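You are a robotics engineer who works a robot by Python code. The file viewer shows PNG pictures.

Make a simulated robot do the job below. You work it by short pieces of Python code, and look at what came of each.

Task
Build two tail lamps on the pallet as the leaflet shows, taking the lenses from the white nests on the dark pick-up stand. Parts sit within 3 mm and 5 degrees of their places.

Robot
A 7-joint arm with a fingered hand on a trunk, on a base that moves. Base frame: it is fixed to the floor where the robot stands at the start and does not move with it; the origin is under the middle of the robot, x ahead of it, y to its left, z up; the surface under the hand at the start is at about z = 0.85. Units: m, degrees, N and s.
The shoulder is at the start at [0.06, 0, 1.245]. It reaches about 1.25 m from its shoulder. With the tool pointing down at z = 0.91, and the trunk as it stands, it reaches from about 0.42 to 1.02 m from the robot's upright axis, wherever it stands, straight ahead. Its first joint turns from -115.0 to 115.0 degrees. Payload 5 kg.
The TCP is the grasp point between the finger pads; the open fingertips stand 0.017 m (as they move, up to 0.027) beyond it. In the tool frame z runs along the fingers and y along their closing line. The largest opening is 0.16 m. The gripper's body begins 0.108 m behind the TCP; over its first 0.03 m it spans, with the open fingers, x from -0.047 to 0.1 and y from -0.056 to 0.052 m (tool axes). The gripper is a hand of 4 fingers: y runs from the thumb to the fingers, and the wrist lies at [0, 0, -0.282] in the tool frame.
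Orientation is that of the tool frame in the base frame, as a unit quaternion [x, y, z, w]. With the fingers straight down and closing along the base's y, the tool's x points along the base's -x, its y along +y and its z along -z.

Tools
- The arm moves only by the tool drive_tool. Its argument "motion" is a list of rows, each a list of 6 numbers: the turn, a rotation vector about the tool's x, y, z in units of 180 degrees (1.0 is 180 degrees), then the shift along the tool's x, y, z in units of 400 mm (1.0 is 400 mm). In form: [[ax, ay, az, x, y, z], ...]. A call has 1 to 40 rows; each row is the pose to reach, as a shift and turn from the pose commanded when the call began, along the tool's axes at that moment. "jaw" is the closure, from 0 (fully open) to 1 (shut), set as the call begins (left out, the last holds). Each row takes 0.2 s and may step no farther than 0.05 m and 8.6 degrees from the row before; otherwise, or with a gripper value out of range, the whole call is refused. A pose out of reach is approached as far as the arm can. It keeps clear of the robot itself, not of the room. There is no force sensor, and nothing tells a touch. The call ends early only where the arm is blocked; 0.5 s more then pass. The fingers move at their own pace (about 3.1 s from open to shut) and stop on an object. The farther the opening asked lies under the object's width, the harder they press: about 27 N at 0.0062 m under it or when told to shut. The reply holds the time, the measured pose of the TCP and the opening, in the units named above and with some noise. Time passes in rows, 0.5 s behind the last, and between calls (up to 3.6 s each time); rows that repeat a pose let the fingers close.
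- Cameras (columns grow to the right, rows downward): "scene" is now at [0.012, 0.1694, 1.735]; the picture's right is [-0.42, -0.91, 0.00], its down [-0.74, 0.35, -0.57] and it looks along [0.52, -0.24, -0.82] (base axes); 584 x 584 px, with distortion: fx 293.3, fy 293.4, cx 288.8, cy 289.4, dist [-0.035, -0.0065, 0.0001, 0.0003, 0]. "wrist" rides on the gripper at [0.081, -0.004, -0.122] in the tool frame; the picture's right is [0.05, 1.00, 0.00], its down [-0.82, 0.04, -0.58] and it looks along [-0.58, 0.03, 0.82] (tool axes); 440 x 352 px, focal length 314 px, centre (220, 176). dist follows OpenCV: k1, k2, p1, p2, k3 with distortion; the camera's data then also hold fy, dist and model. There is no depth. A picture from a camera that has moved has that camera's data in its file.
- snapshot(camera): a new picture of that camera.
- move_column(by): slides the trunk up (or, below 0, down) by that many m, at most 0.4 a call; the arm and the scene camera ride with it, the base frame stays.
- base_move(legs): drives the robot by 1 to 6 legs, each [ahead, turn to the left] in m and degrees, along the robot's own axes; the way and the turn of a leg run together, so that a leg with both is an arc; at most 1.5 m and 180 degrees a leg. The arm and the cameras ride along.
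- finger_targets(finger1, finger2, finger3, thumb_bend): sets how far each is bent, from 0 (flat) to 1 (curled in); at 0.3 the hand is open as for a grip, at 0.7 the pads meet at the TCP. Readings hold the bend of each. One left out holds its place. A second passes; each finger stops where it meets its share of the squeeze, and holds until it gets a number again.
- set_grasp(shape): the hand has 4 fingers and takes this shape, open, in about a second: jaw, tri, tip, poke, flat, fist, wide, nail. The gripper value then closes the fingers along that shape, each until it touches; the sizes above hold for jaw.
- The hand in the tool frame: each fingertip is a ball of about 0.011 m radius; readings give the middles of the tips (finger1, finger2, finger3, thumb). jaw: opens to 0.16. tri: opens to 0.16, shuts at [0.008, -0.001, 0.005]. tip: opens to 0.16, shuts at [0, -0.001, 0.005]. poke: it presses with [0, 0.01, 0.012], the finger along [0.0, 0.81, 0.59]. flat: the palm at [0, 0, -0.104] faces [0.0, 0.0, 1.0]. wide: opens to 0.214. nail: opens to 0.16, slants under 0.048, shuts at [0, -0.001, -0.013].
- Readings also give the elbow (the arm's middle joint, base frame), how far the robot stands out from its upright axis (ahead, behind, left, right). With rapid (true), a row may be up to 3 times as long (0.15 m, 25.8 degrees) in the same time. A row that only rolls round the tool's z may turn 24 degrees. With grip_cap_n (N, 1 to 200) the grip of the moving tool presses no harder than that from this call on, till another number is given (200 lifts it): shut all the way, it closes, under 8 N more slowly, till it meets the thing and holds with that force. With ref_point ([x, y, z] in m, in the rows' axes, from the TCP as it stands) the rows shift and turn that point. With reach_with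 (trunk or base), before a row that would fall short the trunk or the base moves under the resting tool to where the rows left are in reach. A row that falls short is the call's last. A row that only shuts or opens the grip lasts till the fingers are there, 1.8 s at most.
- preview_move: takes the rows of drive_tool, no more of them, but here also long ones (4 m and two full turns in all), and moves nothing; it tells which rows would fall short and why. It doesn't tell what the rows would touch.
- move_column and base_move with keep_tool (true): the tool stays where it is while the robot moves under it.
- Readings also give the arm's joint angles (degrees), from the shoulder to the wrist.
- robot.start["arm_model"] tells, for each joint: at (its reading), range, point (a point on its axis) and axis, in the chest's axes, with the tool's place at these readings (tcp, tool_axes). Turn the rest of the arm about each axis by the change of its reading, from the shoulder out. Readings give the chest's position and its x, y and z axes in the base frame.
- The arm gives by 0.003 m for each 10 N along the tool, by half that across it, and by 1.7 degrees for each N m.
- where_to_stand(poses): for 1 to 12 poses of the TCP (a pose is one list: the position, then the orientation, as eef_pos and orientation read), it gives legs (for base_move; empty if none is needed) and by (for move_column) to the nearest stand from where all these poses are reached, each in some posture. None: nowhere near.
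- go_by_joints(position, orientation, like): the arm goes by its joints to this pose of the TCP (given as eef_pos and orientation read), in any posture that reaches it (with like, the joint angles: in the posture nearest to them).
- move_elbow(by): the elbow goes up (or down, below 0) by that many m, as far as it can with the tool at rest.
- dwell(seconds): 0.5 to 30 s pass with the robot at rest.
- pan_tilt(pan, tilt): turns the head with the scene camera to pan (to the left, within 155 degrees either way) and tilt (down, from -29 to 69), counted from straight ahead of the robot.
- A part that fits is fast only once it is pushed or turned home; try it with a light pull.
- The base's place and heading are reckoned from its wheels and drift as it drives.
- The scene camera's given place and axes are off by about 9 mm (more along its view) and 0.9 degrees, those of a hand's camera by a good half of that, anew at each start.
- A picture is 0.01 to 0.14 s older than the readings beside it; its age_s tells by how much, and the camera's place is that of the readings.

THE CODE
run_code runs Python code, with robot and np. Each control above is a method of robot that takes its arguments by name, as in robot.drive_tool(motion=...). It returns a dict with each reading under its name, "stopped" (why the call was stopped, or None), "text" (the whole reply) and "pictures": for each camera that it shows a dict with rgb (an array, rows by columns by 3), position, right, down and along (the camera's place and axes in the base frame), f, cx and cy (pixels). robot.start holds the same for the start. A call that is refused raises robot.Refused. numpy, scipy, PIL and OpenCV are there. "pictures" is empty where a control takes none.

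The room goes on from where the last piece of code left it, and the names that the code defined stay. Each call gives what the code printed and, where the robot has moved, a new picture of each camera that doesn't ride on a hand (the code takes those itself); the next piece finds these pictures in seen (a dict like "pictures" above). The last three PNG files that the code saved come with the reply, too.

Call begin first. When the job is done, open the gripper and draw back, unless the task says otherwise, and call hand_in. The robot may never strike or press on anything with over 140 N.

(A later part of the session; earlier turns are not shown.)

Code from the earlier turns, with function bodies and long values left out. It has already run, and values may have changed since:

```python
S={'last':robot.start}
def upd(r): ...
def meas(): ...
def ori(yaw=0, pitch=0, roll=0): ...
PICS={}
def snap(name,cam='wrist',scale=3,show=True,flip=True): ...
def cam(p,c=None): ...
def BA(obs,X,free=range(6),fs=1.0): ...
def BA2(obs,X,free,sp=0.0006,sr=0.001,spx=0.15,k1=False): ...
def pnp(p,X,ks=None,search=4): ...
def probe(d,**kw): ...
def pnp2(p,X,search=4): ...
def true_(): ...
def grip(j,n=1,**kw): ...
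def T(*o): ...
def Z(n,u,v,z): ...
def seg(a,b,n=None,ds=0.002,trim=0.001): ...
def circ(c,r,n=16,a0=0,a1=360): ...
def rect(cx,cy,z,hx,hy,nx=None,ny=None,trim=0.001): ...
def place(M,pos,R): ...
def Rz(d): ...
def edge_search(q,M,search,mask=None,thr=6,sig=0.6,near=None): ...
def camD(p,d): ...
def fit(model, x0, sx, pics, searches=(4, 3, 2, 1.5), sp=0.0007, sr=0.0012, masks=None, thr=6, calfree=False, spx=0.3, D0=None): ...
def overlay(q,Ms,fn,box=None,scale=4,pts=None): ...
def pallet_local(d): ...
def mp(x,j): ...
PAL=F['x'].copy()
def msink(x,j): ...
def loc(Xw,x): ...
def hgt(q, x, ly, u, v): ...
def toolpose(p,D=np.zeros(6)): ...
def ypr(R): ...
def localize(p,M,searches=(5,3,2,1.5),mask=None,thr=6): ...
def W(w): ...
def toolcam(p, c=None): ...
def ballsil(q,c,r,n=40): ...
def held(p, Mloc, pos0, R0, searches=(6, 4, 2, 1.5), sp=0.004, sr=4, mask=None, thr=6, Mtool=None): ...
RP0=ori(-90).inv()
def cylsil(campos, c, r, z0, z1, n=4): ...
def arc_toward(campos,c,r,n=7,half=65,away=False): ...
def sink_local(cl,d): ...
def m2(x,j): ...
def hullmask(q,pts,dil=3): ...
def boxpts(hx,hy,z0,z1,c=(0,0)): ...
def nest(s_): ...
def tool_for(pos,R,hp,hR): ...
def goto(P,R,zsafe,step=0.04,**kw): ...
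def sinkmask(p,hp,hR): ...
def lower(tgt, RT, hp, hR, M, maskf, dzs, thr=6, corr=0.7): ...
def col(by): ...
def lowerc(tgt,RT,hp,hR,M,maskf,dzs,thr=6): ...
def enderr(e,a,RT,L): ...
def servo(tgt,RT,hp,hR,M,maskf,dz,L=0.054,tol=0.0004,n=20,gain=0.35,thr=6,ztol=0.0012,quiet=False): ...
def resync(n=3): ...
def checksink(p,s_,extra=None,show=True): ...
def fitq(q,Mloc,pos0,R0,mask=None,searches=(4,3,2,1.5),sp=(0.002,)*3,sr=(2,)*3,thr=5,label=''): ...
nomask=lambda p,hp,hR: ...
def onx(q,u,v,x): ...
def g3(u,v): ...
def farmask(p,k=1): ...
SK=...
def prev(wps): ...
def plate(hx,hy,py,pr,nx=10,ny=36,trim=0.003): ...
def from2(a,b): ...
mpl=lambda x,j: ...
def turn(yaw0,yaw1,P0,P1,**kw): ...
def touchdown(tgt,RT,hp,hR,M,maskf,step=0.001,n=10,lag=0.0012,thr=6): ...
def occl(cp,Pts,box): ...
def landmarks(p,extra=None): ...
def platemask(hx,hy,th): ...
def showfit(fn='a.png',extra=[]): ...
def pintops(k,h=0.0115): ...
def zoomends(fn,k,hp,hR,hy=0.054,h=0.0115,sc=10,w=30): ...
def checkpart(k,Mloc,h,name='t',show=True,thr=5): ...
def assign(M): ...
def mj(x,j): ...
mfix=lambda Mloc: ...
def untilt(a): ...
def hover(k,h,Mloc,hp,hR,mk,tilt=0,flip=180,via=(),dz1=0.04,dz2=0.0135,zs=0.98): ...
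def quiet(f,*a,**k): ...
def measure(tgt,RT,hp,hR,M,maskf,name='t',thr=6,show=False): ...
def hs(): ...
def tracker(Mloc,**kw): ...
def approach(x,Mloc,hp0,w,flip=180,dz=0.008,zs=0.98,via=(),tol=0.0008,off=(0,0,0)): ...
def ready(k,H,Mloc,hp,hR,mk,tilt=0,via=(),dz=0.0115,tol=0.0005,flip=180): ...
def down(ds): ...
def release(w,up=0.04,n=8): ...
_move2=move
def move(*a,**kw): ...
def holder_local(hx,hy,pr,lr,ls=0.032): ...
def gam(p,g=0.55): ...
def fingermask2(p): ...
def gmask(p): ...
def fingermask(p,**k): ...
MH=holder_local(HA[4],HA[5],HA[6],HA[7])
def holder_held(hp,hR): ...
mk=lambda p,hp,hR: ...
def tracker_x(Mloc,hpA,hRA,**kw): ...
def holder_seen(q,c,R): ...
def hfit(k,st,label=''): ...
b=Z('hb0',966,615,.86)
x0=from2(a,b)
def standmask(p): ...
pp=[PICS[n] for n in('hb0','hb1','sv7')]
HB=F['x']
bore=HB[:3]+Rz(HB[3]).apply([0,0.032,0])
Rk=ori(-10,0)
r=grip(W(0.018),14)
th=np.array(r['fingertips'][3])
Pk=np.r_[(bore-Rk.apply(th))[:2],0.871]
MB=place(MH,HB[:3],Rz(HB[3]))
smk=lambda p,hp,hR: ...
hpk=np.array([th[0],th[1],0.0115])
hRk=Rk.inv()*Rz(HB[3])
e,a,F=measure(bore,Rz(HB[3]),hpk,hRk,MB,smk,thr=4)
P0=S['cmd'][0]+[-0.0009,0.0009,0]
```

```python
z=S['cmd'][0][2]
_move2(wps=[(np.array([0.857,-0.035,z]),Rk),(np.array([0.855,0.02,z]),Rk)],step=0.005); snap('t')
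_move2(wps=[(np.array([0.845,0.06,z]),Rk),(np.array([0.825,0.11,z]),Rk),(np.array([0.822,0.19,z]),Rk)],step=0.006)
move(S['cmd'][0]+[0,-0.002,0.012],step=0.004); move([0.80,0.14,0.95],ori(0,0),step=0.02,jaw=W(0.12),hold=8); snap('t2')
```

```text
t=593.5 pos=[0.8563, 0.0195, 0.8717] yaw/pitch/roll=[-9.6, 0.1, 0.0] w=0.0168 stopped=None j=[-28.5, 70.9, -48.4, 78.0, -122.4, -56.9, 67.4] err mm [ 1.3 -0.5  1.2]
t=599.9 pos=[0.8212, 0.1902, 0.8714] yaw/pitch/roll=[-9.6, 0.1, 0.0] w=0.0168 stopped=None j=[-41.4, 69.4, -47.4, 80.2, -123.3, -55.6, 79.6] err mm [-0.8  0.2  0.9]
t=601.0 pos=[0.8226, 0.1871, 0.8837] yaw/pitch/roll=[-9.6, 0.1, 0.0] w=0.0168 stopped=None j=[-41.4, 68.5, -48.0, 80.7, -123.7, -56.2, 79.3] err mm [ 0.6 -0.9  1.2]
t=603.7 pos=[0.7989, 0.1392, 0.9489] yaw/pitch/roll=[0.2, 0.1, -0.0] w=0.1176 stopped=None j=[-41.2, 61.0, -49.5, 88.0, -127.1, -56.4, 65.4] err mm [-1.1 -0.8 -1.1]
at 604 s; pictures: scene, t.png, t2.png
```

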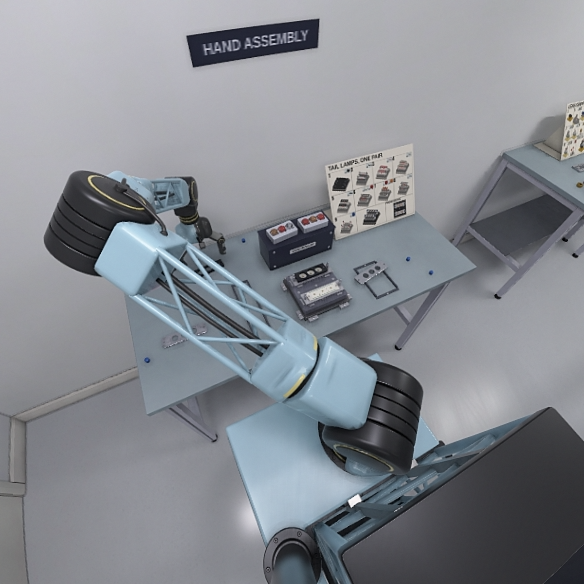

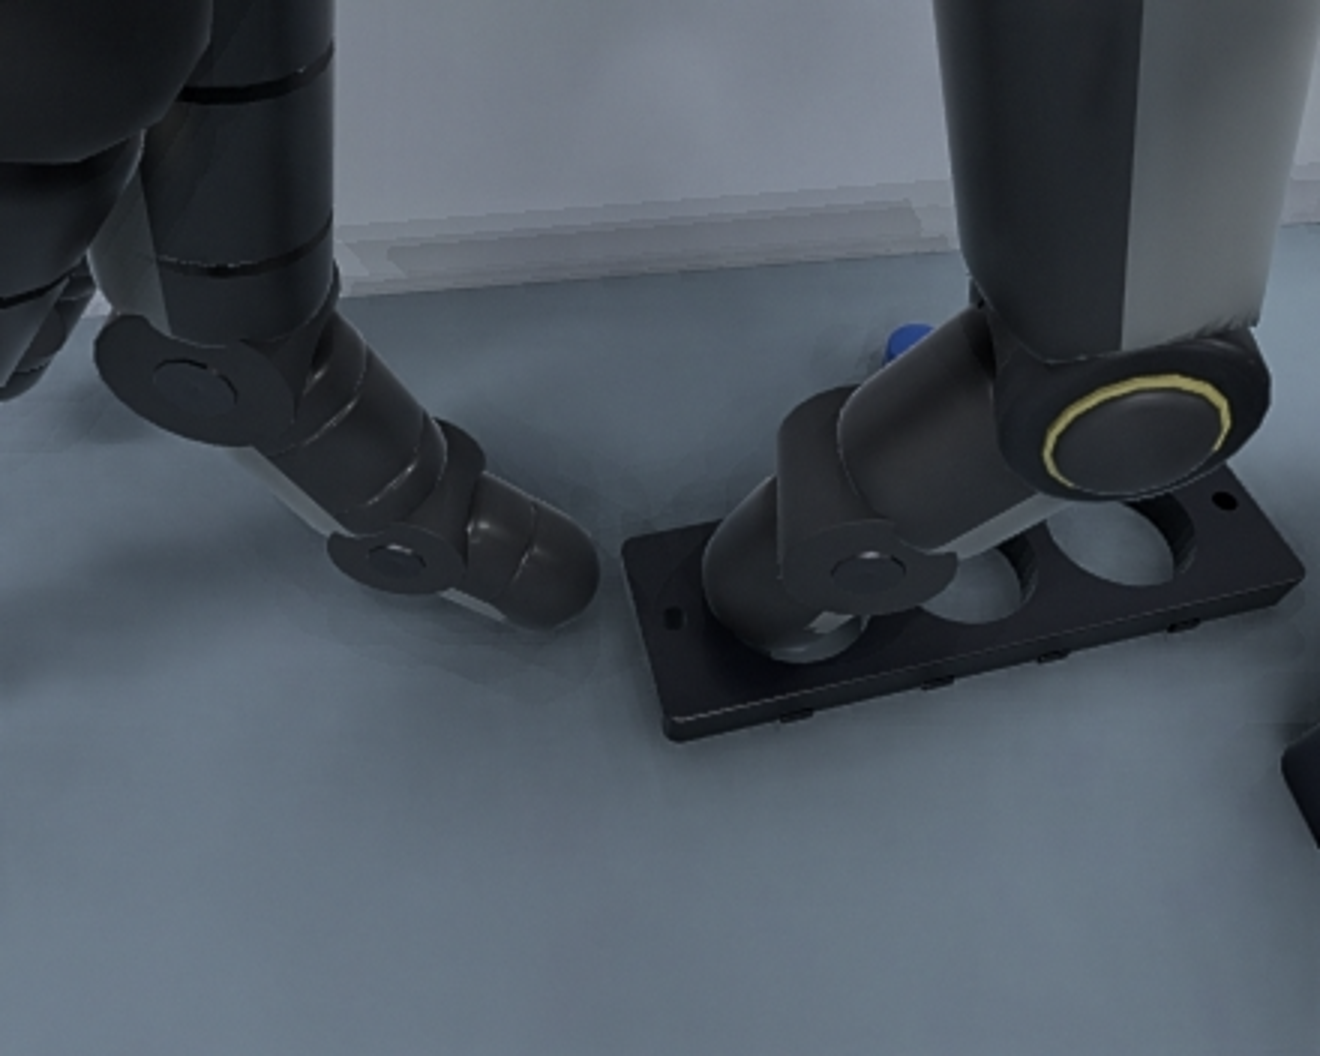

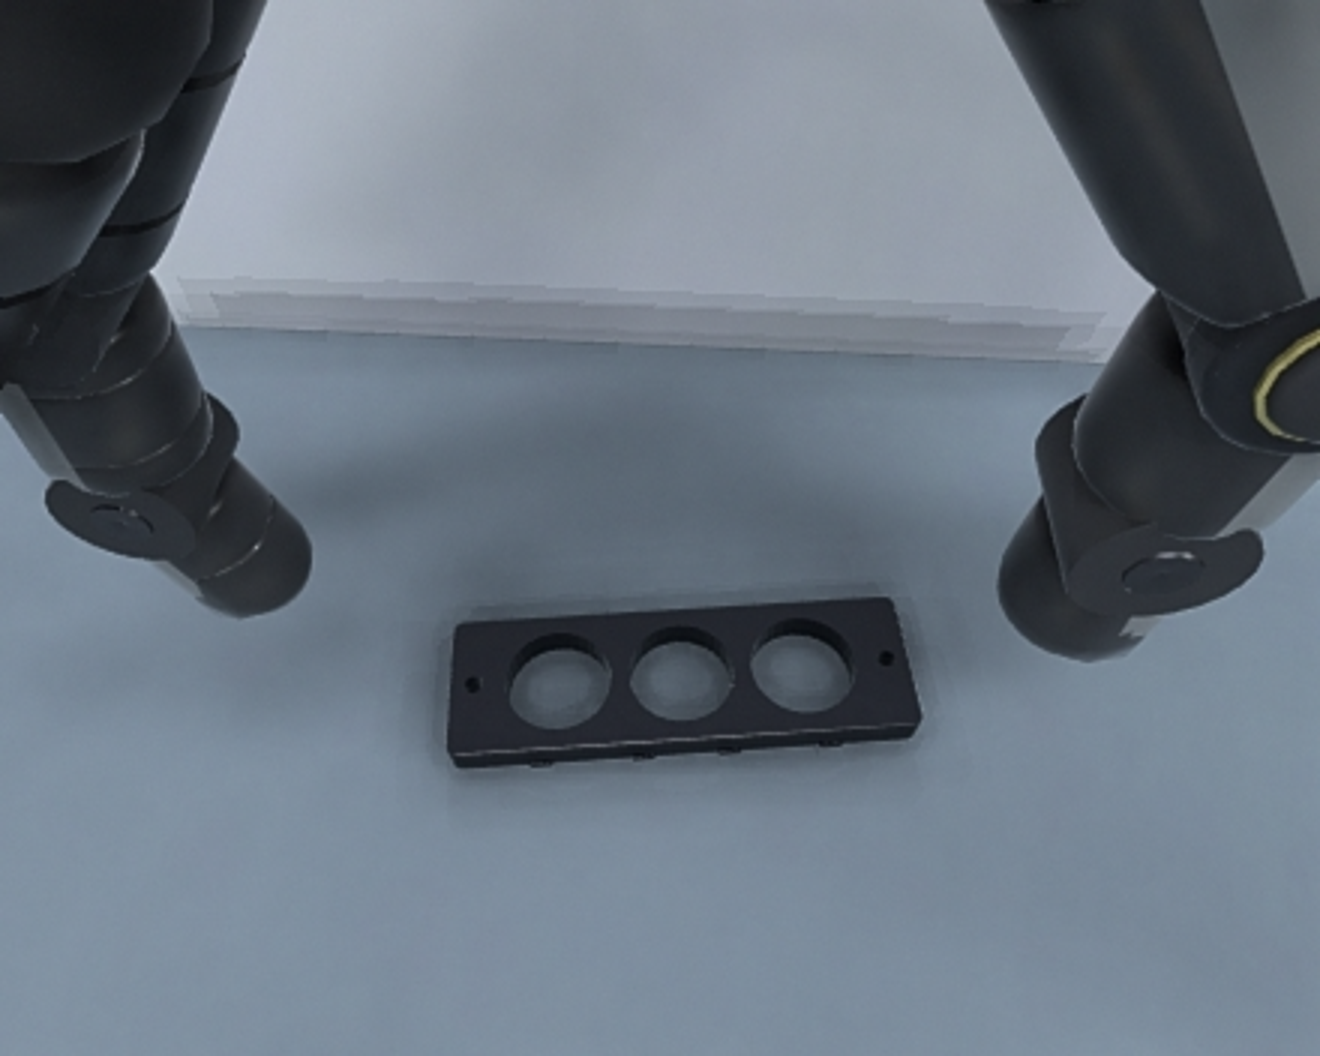

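```python
x0=from2(Z('t2',472,684,.8597),Z('t2',886,658,.8597))
F=fit(mfix(MH),x0,[.003,.003,.0002,2],[PICS['t2']],thr=4); HB=F['x']; print(HB,F['rms'],F['n'])
upd(robot.set_grasp(shape='jaw'))
turn(0,90+HB[3],S['cmd'][0],[HB[0]-0.01,HB[1],0.95],jaw=W(0.056))
hp0=np.array([0,-0.0015,0.008])
RB,MB=approach(HB,MH,hp0,0.056,dz=0.008,zs=0.93)
lower(HB[:3],RB,hp0,RP0,MB,nomask,[-0.005],thr=4)
e=touchdown(HB[:3],RB,hp0,RP0,MB,nomask,lag=0.0015,thr=4); print(S['last']['width']); p=snap('t')
```

```text
[0.82173463 0.13407336 0.85969321 7.07478826] 0.12234629549203405 191
t=608.1 pos=[0.8128, 0.1345, 0.9508] yaw/pitch/roll=[97.2, 0.1, -0.1] w=0.0558 stopped=None j=[-31.1, 55.1, -33.3, 85.5, -143.9, -50.2, -21.6] err mm [1.1 0.4 0.8]
t=609.5 pos=[0.8234, 0.133, 0.8983] yaw/pitch/roll=[97.2, 0.1, -0.1] w=0.0558 stopped=None j=[-29.6, 60.0, -31.9, 82.9, -141.9, -48.0, -22.4] err mm [ 3.2 -0.9  0.6]
 servo 0 [ 2.29 -0.44 30.05] [ 0.13 -0.12 -0.05] end 2.38 0.19 164
 servo 2 [-0.22 -0.27 20.46] [ 0.05 -0.07 -0.02] end 0.36 0.18 161
 servo 0 [-0.22 -0.26 20.44] [ 0.05 -0.07  0.01] end 0.35 0.18 162
 servo 3 [ 0.21 -0.04  8.11] [ 0.02 -0.12 -0.07] end 0.28 0.2 161
 lower -5.0 [0.47 0.42 3.01] [ 0.03 -0.15 -0.05] 0.21 165 0.0558 None
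 down 1.0 [0.45 0.4  3.07] [ 0.04 -0.16 -0.05] lag 1.05 [ 0.0392  0.0062 -0.041   0.0043]
 down 2.0 [0.42 0.62 1.86] [ 0.04 -0.1  -0.  ] lag 0.84 [ 0.0392  0.0062 -0.041   0.0043]
 down 3.0 [-0.62  0.28  1.82] [ 0.09 -0.12 -0.05] lag 1.8 [ 0.0392  0.0062 -0.041   0.0043]
0.0558
at 615 s; pictures: scene, t.png
```

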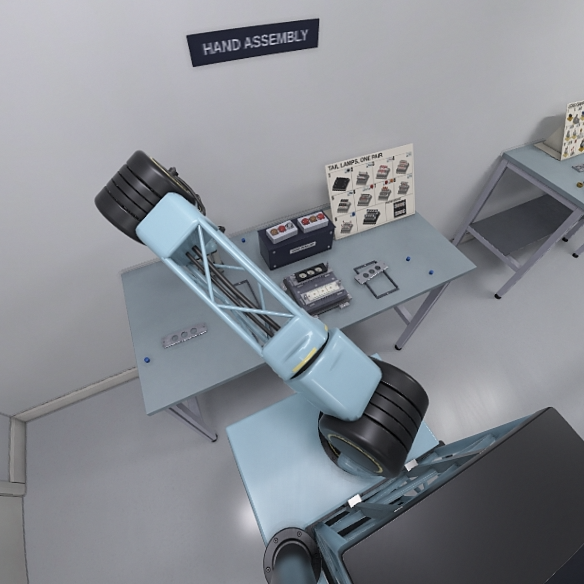

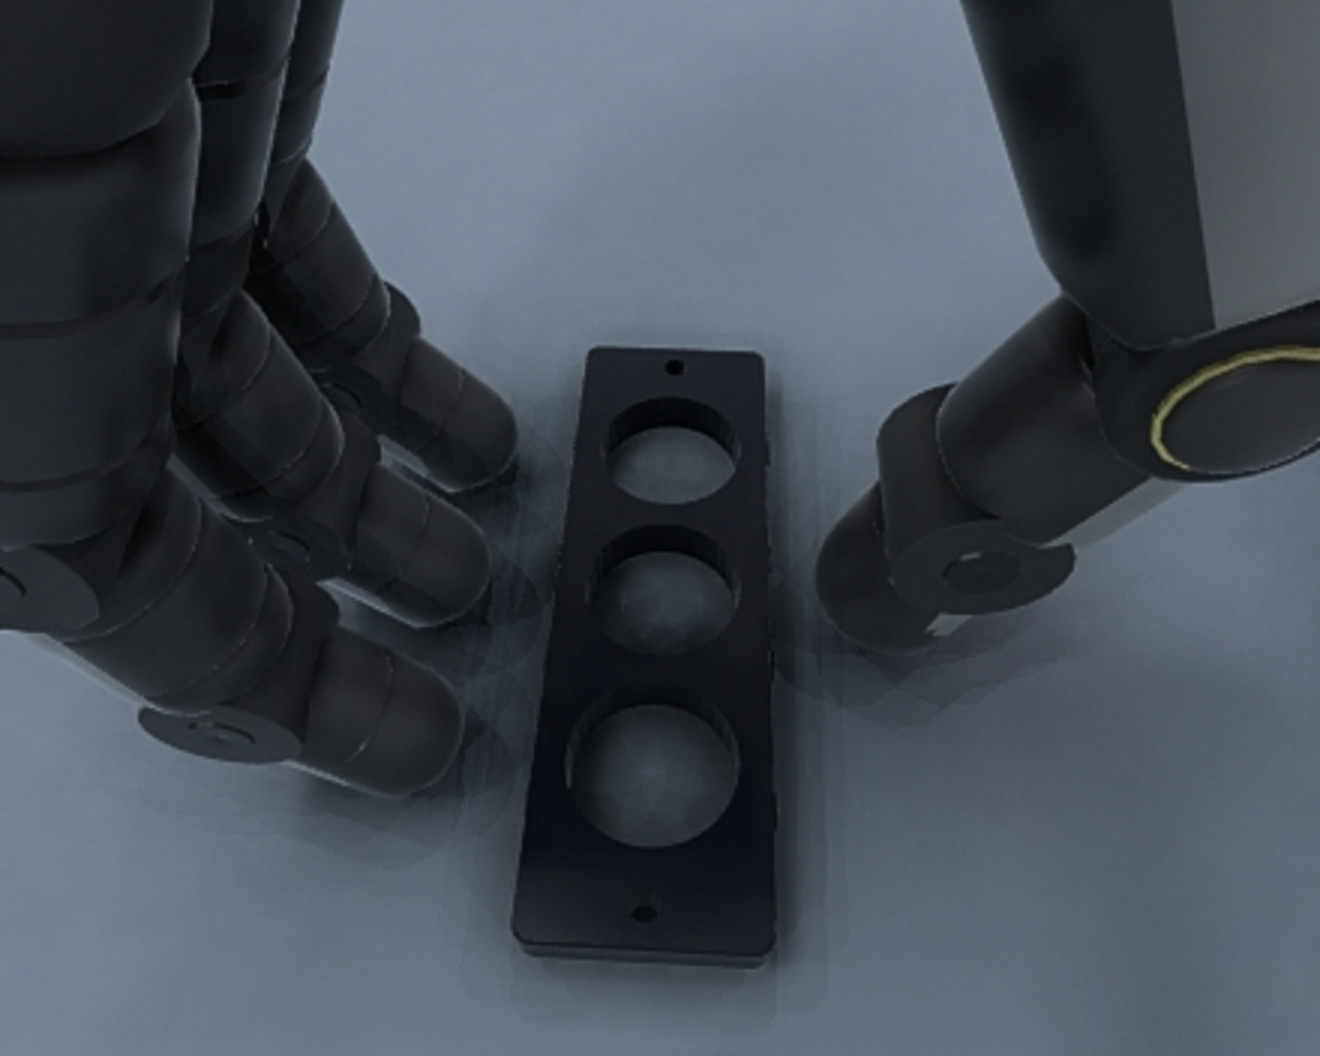

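```python
import inspect
print(meas())
print(S.keys())
print({k:v for k,v in S.items() if k not in ('track',)})
p=snap('h2pre',True)
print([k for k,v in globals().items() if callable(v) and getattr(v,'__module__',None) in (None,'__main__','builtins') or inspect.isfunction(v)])
```

```text
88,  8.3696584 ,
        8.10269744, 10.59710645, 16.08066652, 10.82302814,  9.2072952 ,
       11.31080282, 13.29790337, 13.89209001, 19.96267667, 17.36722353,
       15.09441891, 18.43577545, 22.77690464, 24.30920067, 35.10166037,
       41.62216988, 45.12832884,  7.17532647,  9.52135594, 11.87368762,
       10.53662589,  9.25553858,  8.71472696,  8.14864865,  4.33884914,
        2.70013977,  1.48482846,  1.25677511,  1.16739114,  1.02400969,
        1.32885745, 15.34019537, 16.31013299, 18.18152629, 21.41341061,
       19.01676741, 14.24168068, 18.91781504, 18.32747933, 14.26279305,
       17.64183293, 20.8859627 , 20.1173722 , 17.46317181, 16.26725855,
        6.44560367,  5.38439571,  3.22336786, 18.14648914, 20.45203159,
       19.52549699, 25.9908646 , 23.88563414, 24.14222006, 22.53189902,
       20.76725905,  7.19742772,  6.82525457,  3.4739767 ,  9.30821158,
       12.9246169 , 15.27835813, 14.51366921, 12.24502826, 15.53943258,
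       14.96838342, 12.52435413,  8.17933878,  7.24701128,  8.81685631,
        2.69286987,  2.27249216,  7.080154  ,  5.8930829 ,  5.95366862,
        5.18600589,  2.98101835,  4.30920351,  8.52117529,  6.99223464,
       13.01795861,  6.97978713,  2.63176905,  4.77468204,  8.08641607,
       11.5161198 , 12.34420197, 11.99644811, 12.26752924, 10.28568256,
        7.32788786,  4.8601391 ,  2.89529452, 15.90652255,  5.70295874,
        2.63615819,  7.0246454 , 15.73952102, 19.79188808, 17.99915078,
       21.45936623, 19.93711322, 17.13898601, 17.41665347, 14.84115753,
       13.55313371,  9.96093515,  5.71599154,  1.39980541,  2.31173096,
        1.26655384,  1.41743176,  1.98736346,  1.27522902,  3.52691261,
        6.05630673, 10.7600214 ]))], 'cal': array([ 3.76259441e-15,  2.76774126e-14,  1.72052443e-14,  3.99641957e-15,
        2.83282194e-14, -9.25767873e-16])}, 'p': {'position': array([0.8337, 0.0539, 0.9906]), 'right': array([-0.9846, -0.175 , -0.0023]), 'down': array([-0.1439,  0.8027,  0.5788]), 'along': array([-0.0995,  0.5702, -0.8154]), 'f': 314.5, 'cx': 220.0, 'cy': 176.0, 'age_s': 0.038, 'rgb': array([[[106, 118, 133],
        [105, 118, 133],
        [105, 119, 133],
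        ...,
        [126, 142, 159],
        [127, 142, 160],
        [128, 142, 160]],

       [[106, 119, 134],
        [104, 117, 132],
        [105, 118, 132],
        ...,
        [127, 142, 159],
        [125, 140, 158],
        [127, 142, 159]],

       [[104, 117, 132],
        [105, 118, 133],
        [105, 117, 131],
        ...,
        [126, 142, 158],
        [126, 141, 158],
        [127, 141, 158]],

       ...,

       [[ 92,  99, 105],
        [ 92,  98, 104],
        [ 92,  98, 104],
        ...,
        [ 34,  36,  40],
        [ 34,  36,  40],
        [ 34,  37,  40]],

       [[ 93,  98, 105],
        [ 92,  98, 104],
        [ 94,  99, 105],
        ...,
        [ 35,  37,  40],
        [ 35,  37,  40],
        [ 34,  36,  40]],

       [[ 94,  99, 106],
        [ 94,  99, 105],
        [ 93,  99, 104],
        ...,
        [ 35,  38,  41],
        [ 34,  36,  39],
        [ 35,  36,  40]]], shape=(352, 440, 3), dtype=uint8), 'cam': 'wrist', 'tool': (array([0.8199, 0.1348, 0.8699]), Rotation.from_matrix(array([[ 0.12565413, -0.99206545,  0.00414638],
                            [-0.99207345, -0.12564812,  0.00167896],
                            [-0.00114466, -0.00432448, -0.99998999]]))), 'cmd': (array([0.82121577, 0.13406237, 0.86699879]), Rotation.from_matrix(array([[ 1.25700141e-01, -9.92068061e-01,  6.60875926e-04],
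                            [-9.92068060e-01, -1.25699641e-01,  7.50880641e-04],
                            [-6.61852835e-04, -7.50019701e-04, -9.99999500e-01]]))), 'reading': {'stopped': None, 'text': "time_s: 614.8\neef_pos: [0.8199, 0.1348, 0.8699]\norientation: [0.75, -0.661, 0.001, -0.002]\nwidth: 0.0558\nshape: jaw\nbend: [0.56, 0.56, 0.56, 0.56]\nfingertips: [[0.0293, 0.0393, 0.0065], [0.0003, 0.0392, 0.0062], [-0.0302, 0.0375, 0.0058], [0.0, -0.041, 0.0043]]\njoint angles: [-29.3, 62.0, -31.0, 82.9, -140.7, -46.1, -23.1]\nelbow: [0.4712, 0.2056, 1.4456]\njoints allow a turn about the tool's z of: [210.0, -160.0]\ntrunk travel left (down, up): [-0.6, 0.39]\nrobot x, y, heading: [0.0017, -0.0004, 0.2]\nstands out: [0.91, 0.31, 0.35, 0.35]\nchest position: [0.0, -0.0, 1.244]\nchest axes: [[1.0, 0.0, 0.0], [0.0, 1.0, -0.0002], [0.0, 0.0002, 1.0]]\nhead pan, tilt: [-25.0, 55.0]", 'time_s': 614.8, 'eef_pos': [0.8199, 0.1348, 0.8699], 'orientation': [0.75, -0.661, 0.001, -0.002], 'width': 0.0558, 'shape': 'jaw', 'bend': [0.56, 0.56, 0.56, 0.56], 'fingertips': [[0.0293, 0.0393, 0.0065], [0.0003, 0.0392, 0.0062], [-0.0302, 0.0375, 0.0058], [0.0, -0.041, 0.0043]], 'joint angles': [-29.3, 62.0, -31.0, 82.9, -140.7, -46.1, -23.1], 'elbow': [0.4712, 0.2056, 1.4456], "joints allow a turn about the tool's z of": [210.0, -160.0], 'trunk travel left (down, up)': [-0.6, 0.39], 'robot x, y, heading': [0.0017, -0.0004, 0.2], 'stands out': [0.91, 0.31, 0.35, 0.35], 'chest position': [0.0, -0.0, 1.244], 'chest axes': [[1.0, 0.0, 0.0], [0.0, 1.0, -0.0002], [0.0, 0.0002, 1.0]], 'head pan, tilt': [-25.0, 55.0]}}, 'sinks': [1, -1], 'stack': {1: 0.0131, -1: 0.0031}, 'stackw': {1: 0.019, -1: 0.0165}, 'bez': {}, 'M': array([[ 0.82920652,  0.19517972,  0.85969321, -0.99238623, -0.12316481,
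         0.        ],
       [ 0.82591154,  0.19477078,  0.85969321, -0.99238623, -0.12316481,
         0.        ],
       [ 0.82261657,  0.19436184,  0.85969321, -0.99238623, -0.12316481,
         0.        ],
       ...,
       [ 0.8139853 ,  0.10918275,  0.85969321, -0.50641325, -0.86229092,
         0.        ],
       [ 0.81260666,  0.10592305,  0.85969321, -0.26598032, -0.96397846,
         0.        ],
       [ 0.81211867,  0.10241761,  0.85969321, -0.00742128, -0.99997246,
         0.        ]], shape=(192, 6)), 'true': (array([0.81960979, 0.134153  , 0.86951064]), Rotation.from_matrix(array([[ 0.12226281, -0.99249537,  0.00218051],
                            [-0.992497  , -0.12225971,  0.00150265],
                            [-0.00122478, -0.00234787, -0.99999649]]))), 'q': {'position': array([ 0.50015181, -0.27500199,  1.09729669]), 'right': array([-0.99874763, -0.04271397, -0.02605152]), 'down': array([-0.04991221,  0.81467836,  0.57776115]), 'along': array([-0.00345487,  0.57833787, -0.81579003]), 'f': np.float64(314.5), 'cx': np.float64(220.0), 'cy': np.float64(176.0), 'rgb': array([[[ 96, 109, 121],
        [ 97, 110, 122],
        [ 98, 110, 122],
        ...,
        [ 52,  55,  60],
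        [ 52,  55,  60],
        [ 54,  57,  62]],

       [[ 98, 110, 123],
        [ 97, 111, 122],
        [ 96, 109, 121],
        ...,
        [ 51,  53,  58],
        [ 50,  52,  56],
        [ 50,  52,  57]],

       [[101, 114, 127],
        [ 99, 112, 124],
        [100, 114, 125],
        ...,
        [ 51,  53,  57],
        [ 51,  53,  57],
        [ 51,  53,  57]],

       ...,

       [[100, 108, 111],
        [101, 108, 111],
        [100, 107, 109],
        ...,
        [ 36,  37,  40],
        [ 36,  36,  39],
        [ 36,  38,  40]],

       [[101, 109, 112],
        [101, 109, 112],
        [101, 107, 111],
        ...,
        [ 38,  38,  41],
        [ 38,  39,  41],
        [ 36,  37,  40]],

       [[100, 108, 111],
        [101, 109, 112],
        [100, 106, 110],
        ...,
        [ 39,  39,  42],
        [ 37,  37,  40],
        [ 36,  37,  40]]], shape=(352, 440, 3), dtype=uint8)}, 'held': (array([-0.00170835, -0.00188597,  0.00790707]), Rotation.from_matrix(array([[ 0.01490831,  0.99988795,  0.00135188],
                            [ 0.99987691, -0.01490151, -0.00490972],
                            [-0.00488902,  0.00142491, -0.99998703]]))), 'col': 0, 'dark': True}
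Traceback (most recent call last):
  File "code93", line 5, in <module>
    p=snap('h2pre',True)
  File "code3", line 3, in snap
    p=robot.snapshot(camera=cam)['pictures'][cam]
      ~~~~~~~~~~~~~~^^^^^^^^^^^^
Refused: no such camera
at 615 s; pictures: none, as the robot has not moved
```

```python
names=[k for k,v in list(globals().items()) if inspect.isfunction(v)]
print(names)
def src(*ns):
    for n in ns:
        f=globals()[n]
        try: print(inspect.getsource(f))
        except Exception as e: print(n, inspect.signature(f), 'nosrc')
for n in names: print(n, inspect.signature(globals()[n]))
```

```text
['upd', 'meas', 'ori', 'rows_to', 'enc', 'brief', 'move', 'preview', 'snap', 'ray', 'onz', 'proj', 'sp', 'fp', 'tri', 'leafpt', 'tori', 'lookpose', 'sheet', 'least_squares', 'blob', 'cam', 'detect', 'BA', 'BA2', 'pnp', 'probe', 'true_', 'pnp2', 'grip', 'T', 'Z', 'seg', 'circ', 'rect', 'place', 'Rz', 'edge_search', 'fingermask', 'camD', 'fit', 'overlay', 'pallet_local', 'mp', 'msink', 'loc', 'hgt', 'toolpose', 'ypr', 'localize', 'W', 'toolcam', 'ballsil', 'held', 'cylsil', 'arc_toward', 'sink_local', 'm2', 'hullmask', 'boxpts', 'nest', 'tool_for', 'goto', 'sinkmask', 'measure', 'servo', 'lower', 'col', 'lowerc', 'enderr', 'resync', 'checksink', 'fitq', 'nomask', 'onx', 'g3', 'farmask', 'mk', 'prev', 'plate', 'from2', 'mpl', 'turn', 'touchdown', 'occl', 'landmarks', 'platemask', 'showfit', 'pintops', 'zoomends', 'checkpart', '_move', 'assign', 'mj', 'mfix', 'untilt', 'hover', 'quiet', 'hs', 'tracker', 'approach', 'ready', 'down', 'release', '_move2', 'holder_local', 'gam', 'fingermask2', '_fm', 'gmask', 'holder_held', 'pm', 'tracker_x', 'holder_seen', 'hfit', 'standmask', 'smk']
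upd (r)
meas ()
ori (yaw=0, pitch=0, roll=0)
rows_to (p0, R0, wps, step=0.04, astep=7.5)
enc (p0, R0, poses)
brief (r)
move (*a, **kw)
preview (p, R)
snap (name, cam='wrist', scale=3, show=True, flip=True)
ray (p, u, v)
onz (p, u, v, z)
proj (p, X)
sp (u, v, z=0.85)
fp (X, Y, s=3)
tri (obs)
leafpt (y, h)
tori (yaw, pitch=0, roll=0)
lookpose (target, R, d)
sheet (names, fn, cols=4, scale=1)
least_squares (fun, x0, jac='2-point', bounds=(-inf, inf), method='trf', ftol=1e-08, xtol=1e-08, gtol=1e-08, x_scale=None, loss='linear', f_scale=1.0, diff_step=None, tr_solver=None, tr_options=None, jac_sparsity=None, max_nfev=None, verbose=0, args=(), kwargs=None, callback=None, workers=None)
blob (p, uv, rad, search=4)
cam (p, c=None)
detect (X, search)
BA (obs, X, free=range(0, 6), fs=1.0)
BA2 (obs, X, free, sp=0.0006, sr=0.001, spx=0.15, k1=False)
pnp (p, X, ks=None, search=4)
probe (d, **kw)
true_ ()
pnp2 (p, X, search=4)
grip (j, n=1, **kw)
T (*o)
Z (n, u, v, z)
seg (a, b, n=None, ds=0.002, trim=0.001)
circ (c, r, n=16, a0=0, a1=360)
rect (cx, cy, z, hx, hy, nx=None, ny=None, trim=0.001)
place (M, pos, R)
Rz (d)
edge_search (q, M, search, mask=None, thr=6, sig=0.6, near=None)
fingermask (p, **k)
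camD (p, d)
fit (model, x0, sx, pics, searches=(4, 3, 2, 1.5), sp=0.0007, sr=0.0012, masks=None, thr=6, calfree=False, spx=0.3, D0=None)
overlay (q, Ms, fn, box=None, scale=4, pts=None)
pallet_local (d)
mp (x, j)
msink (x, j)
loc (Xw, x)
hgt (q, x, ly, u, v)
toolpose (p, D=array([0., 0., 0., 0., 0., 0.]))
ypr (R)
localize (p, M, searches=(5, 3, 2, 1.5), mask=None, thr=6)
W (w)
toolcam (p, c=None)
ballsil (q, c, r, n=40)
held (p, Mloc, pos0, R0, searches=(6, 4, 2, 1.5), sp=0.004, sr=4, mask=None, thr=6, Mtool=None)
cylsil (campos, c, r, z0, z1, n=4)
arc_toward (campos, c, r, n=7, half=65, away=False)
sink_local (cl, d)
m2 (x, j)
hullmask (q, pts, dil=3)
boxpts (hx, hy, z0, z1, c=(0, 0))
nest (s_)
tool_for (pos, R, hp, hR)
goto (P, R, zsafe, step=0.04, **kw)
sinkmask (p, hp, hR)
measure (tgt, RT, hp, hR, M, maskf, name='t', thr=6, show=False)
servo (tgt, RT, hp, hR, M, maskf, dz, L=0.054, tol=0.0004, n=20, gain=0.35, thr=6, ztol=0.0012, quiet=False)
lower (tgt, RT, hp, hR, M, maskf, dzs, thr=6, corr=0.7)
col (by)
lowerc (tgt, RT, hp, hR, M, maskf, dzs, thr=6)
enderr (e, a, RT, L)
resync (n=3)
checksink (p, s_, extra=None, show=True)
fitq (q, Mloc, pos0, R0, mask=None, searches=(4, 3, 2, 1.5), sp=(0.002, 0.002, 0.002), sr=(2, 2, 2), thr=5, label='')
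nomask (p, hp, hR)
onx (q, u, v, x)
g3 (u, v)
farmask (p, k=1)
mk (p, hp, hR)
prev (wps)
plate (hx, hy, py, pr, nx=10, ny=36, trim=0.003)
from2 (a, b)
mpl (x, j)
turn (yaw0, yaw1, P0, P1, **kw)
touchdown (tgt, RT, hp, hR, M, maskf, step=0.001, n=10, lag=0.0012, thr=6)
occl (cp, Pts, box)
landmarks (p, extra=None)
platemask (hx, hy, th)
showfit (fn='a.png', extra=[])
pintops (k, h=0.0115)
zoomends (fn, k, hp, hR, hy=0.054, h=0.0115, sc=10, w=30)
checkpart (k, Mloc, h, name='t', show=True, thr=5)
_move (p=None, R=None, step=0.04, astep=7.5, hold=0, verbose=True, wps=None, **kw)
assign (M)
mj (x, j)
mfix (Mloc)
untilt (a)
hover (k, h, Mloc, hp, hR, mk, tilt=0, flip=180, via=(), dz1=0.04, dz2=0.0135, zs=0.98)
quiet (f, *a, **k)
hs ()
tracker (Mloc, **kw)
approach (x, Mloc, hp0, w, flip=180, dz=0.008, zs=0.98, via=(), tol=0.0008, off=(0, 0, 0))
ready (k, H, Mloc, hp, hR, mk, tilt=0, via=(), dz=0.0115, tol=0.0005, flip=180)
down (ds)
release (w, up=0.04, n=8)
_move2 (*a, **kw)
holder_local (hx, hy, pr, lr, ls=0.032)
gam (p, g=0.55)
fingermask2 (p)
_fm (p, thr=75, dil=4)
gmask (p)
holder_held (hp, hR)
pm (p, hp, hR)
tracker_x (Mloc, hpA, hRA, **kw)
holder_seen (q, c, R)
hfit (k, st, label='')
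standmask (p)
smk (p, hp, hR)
at 615 s; pictures: none, as the robot has not moved
```

```python
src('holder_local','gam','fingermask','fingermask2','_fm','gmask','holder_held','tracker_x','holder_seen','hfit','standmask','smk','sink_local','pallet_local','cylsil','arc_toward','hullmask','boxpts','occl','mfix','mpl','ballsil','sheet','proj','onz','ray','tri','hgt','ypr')
print(HB,RB.as_rotvec(),hp0,RP0.as_matrix(),PAL,SK)
```

```text
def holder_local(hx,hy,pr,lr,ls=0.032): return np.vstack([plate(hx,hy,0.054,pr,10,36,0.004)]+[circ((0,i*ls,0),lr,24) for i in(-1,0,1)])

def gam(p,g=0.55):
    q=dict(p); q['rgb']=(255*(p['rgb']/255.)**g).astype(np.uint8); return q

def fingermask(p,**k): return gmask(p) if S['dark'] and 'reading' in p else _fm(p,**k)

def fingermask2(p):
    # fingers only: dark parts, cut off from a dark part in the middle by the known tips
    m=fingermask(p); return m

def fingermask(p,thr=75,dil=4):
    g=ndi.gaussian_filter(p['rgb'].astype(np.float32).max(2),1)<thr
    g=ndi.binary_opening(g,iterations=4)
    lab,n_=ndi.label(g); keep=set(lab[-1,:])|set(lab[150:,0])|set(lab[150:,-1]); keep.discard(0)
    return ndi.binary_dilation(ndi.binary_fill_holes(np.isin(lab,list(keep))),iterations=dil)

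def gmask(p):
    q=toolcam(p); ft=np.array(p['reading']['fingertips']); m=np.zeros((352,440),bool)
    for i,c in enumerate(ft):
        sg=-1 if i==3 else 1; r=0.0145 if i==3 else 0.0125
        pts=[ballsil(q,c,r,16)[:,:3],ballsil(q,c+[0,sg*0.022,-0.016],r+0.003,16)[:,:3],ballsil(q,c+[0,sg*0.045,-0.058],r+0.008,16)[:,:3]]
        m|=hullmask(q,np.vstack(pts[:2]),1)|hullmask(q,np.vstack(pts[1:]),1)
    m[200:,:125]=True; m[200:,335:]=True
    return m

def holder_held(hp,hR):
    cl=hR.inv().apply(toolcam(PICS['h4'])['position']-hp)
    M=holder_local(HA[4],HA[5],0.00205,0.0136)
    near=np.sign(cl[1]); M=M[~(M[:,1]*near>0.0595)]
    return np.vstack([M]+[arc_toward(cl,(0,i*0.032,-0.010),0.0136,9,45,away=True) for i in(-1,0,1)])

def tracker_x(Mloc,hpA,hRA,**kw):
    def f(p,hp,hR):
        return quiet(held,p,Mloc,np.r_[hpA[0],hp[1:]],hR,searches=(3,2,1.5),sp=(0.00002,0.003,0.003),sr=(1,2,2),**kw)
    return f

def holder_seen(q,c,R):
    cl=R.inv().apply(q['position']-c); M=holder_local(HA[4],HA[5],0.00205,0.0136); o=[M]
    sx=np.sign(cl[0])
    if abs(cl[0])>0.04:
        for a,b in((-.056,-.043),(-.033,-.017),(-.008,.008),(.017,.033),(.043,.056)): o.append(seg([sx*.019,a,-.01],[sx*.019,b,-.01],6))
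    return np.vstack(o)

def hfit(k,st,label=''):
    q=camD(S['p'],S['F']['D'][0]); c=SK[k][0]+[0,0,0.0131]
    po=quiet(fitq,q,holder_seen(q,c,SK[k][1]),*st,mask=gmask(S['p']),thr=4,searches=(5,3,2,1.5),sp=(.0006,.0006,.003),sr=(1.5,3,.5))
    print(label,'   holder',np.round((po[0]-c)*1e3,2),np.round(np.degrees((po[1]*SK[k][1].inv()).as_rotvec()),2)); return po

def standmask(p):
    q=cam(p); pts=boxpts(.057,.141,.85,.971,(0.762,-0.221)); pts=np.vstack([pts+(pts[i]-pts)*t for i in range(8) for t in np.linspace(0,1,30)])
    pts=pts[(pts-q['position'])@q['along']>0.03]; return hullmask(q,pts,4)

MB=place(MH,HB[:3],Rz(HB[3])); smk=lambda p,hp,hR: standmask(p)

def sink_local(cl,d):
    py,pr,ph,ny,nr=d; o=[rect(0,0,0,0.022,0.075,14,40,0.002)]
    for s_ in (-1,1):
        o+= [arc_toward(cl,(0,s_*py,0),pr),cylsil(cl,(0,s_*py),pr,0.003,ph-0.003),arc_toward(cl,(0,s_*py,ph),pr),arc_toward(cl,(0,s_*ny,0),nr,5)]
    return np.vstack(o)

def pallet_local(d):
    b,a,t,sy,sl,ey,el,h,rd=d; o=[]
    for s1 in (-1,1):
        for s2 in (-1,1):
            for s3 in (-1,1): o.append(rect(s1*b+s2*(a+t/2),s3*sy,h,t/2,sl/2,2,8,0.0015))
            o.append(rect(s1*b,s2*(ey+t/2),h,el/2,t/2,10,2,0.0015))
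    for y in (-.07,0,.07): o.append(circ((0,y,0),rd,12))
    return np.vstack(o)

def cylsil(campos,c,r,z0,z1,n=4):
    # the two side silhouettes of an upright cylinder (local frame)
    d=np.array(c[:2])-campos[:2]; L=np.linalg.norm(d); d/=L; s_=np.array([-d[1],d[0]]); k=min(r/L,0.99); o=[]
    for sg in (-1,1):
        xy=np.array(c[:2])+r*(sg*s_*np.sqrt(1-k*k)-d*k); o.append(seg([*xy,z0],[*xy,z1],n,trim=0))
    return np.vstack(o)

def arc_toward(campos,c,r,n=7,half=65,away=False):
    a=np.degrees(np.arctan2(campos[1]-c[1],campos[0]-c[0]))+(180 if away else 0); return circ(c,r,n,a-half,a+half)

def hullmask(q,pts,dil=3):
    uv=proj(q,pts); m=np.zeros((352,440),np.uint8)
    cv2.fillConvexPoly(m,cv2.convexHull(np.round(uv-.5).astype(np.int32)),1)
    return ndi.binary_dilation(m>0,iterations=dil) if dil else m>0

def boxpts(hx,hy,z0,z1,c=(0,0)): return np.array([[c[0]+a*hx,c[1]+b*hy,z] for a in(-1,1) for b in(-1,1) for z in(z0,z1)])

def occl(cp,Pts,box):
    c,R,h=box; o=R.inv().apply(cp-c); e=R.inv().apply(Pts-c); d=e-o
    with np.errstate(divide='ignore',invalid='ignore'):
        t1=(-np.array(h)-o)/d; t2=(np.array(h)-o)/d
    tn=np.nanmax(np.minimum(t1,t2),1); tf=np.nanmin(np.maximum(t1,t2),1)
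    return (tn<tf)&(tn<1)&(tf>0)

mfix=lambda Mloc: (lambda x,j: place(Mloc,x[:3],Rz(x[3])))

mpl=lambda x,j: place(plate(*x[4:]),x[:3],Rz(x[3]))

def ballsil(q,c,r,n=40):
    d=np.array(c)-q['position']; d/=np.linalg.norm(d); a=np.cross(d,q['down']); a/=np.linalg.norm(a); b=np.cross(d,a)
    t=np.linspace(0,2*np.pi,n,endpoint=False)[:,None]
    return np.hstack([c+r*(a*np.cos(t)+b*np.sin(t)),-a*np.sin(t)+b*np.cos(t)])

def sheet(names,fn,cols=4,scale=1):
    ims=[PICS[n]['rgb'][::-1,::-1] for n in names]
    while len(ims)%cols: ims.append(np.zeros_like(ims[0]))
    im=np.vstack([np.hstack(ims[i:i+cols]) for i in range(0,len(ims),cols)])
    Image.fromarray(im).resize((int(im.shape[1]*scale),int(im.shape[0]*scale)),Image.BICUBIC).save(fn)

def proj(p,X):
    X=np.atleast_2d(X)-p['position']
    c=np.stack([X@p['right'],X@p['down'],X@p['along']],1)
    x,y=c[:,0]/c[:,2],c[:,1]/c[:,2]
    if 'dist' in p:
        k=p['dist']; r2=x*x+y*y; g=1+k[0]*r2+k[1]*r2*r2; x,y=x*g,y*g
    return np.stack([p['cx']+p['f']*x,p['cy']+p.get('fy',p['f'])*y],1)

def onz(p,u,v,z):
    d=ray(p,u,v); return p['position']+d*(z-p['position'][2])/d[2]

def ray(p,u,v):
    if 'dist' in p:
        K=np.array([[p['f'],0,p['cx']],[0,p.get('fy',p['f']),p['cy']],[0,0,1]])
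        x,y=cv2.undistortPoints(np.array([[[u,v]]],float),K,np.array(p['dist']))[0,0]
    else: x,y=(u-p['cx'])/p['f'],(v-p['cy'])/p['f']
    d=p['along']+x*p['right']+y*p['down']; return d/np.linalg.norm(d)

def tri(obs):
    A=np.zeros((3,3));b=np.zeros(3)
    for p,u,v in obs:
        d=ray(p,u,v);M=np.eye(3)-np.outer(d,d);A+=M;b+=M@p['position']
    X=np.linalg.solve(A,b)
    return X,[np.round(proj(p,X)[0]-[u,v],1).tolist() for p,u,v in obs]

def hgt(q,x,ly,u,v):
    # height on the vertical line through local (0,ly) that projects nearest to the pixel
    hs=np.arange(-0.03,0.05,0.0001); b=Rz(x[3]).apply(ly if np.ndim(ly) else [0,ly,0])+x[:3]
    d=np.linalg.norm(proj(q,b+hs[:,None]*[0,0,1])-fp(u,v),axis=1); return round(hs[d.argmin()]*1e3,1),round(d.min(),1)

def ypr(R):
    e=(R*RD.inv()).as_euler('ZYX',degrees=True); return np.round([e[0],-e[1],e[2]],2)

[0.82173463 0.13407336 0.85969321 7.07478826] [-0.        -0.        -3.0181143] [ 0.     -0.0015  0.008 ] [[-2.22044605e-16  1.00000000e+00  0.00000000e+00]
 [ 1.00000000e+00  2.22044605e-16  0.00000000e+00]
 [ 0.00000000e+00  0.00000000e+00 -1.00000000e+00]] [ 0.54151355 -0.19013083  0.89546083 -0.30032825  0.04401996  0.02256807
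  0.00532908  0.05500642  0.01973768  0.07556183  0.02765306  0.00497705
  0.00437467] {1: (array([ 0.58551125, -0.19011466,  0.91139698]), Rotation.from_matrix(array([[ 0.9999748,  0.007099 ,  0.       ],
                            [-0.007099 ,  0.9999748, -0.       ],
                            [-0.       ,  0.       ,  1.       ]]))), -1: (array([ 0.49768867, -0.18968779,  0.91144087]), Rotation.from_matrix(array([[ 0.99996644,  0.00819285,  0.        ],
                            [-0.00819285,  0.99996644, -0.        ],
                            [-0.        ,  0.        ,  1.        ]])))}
at 615 s; pictures: none, as the robot has not moved
```

```python
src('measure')
e,a,F=measure(HB[:3],RB,hp0,RP0,MB,smk,thr=6); print(e*1e3,np.degrees(a),F['rms'],F['n'])
showfit()
print(S['cmd'][0],meas()[0])
```

```text
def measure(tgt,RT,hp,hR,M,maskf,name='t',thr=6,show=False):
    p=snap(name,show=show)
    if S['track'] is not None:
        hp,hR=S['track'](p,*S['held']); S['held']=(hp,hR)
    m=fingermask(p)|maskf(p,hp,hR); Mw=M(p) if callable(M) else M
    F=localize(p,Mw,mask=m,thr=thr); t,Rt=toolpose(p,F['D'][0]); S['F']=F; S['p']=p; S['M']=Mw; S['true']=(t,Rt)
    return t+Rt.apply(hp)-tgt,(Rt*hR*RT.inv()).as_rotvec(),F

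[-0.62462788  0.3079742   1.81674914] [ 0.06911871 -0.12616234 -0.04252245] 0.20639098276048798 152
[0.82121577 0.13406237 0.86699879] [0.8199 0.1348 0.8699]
at 615 s; pictures: a.png
```

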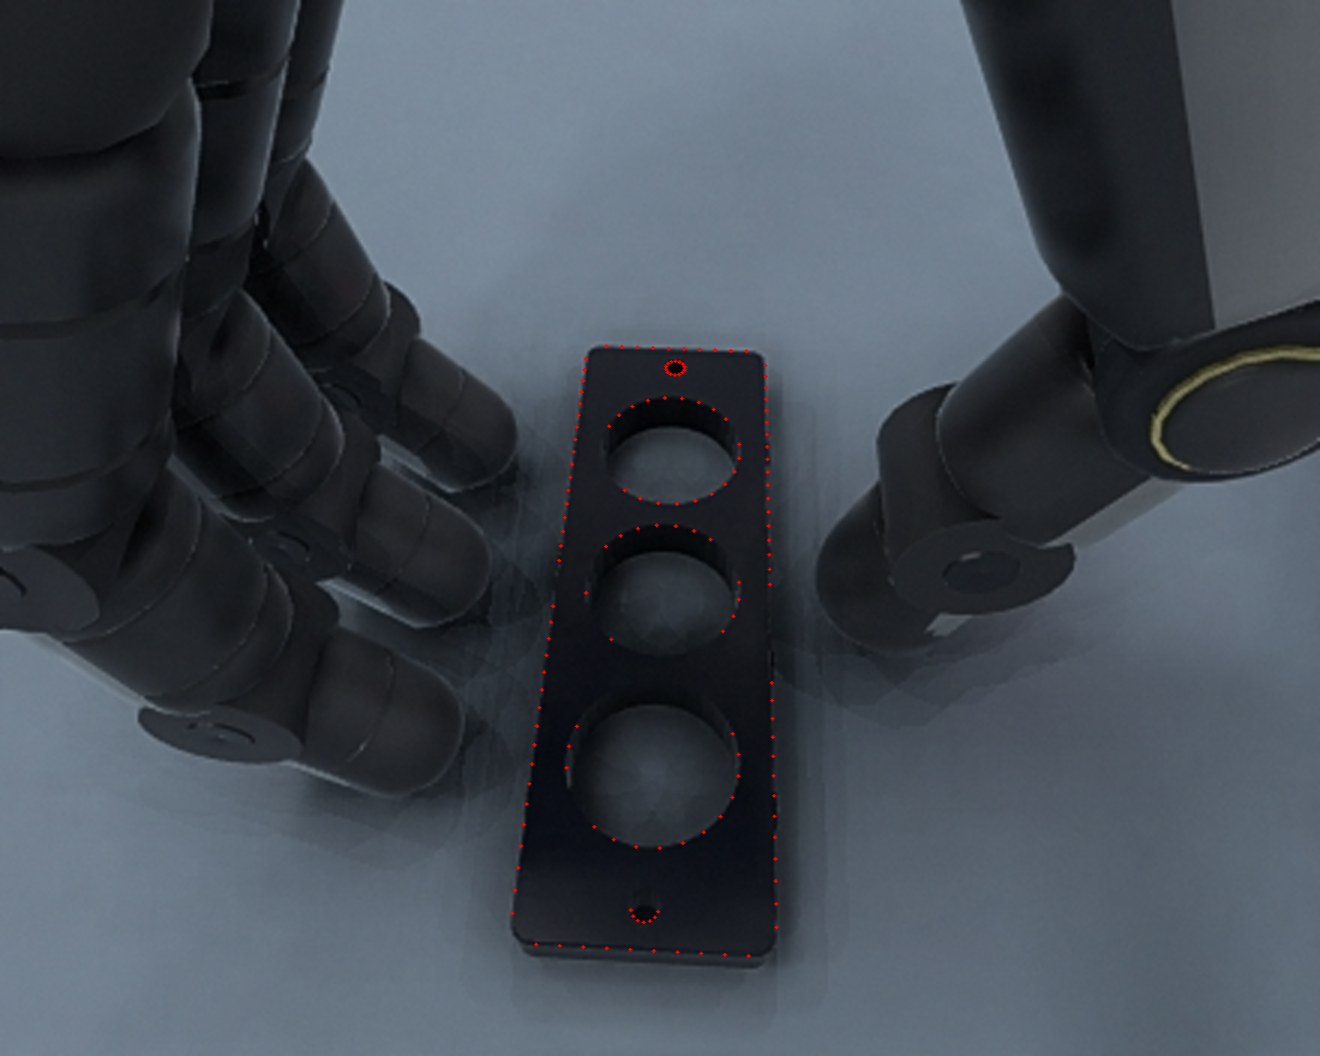

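```python
move(S['cmd'][0]-[0,0,0.001],step=0.003,verbose=False)
e,a,F=measure(HB[:3],RB,hp0,RP0,MB,smk,thr=6); print(e*1e3,np.degrees(a),F['rms'],F['n'])
r=grip(1.0,10,grip_cap_n=8); print(r['width'],r['fingertips'])
move(S['cmd'][0]+[0,0,0.008],step=0.002,verbose=False)
move(S['cmd'][0]+[0,0,0.03],step=0.006,hold=1)
p=snap('h5',show=False); hp,hR=held(p,MH,hp0,RP0,thr=4)
overlay(toolcam(p),[place(MH,hp,hR)],'a.png',box=(0,0,440,352),scale=3); print(S['last']['width'])
```

```text
[0.09771599 0.51810908 1.58615596] [ 0.02596957 -0.11981652 -0.02240012] 0.1992445072026391 161
0.033 [[0.0299, 0.0298, 0.0059], [0.0003, 0.0277, 0.0053], [-0.0295, 0.028, 0.006], [-0.0001, -0.0276, 0.0041]]
t=619.9 pos=[0.8187, 0.135, 0.9052] yaw/pitch/roll=[97.2, 0.1, -0.2] w=0.0332 stopped=None j=[-30.3, 59.3, -32.6, 83.8, -141.5, -48.2, -22.7] err mm [-2.5  0.9  1.2]
held pos [0.96 0.76 9.09] rot [0.02 0.25 0.66] sd [0.07 0.03 0.17] [0.36 0.12 0.04] rms 0.201 156 / 192
0.0332
at 620 s; pictures: scene, a.png
```

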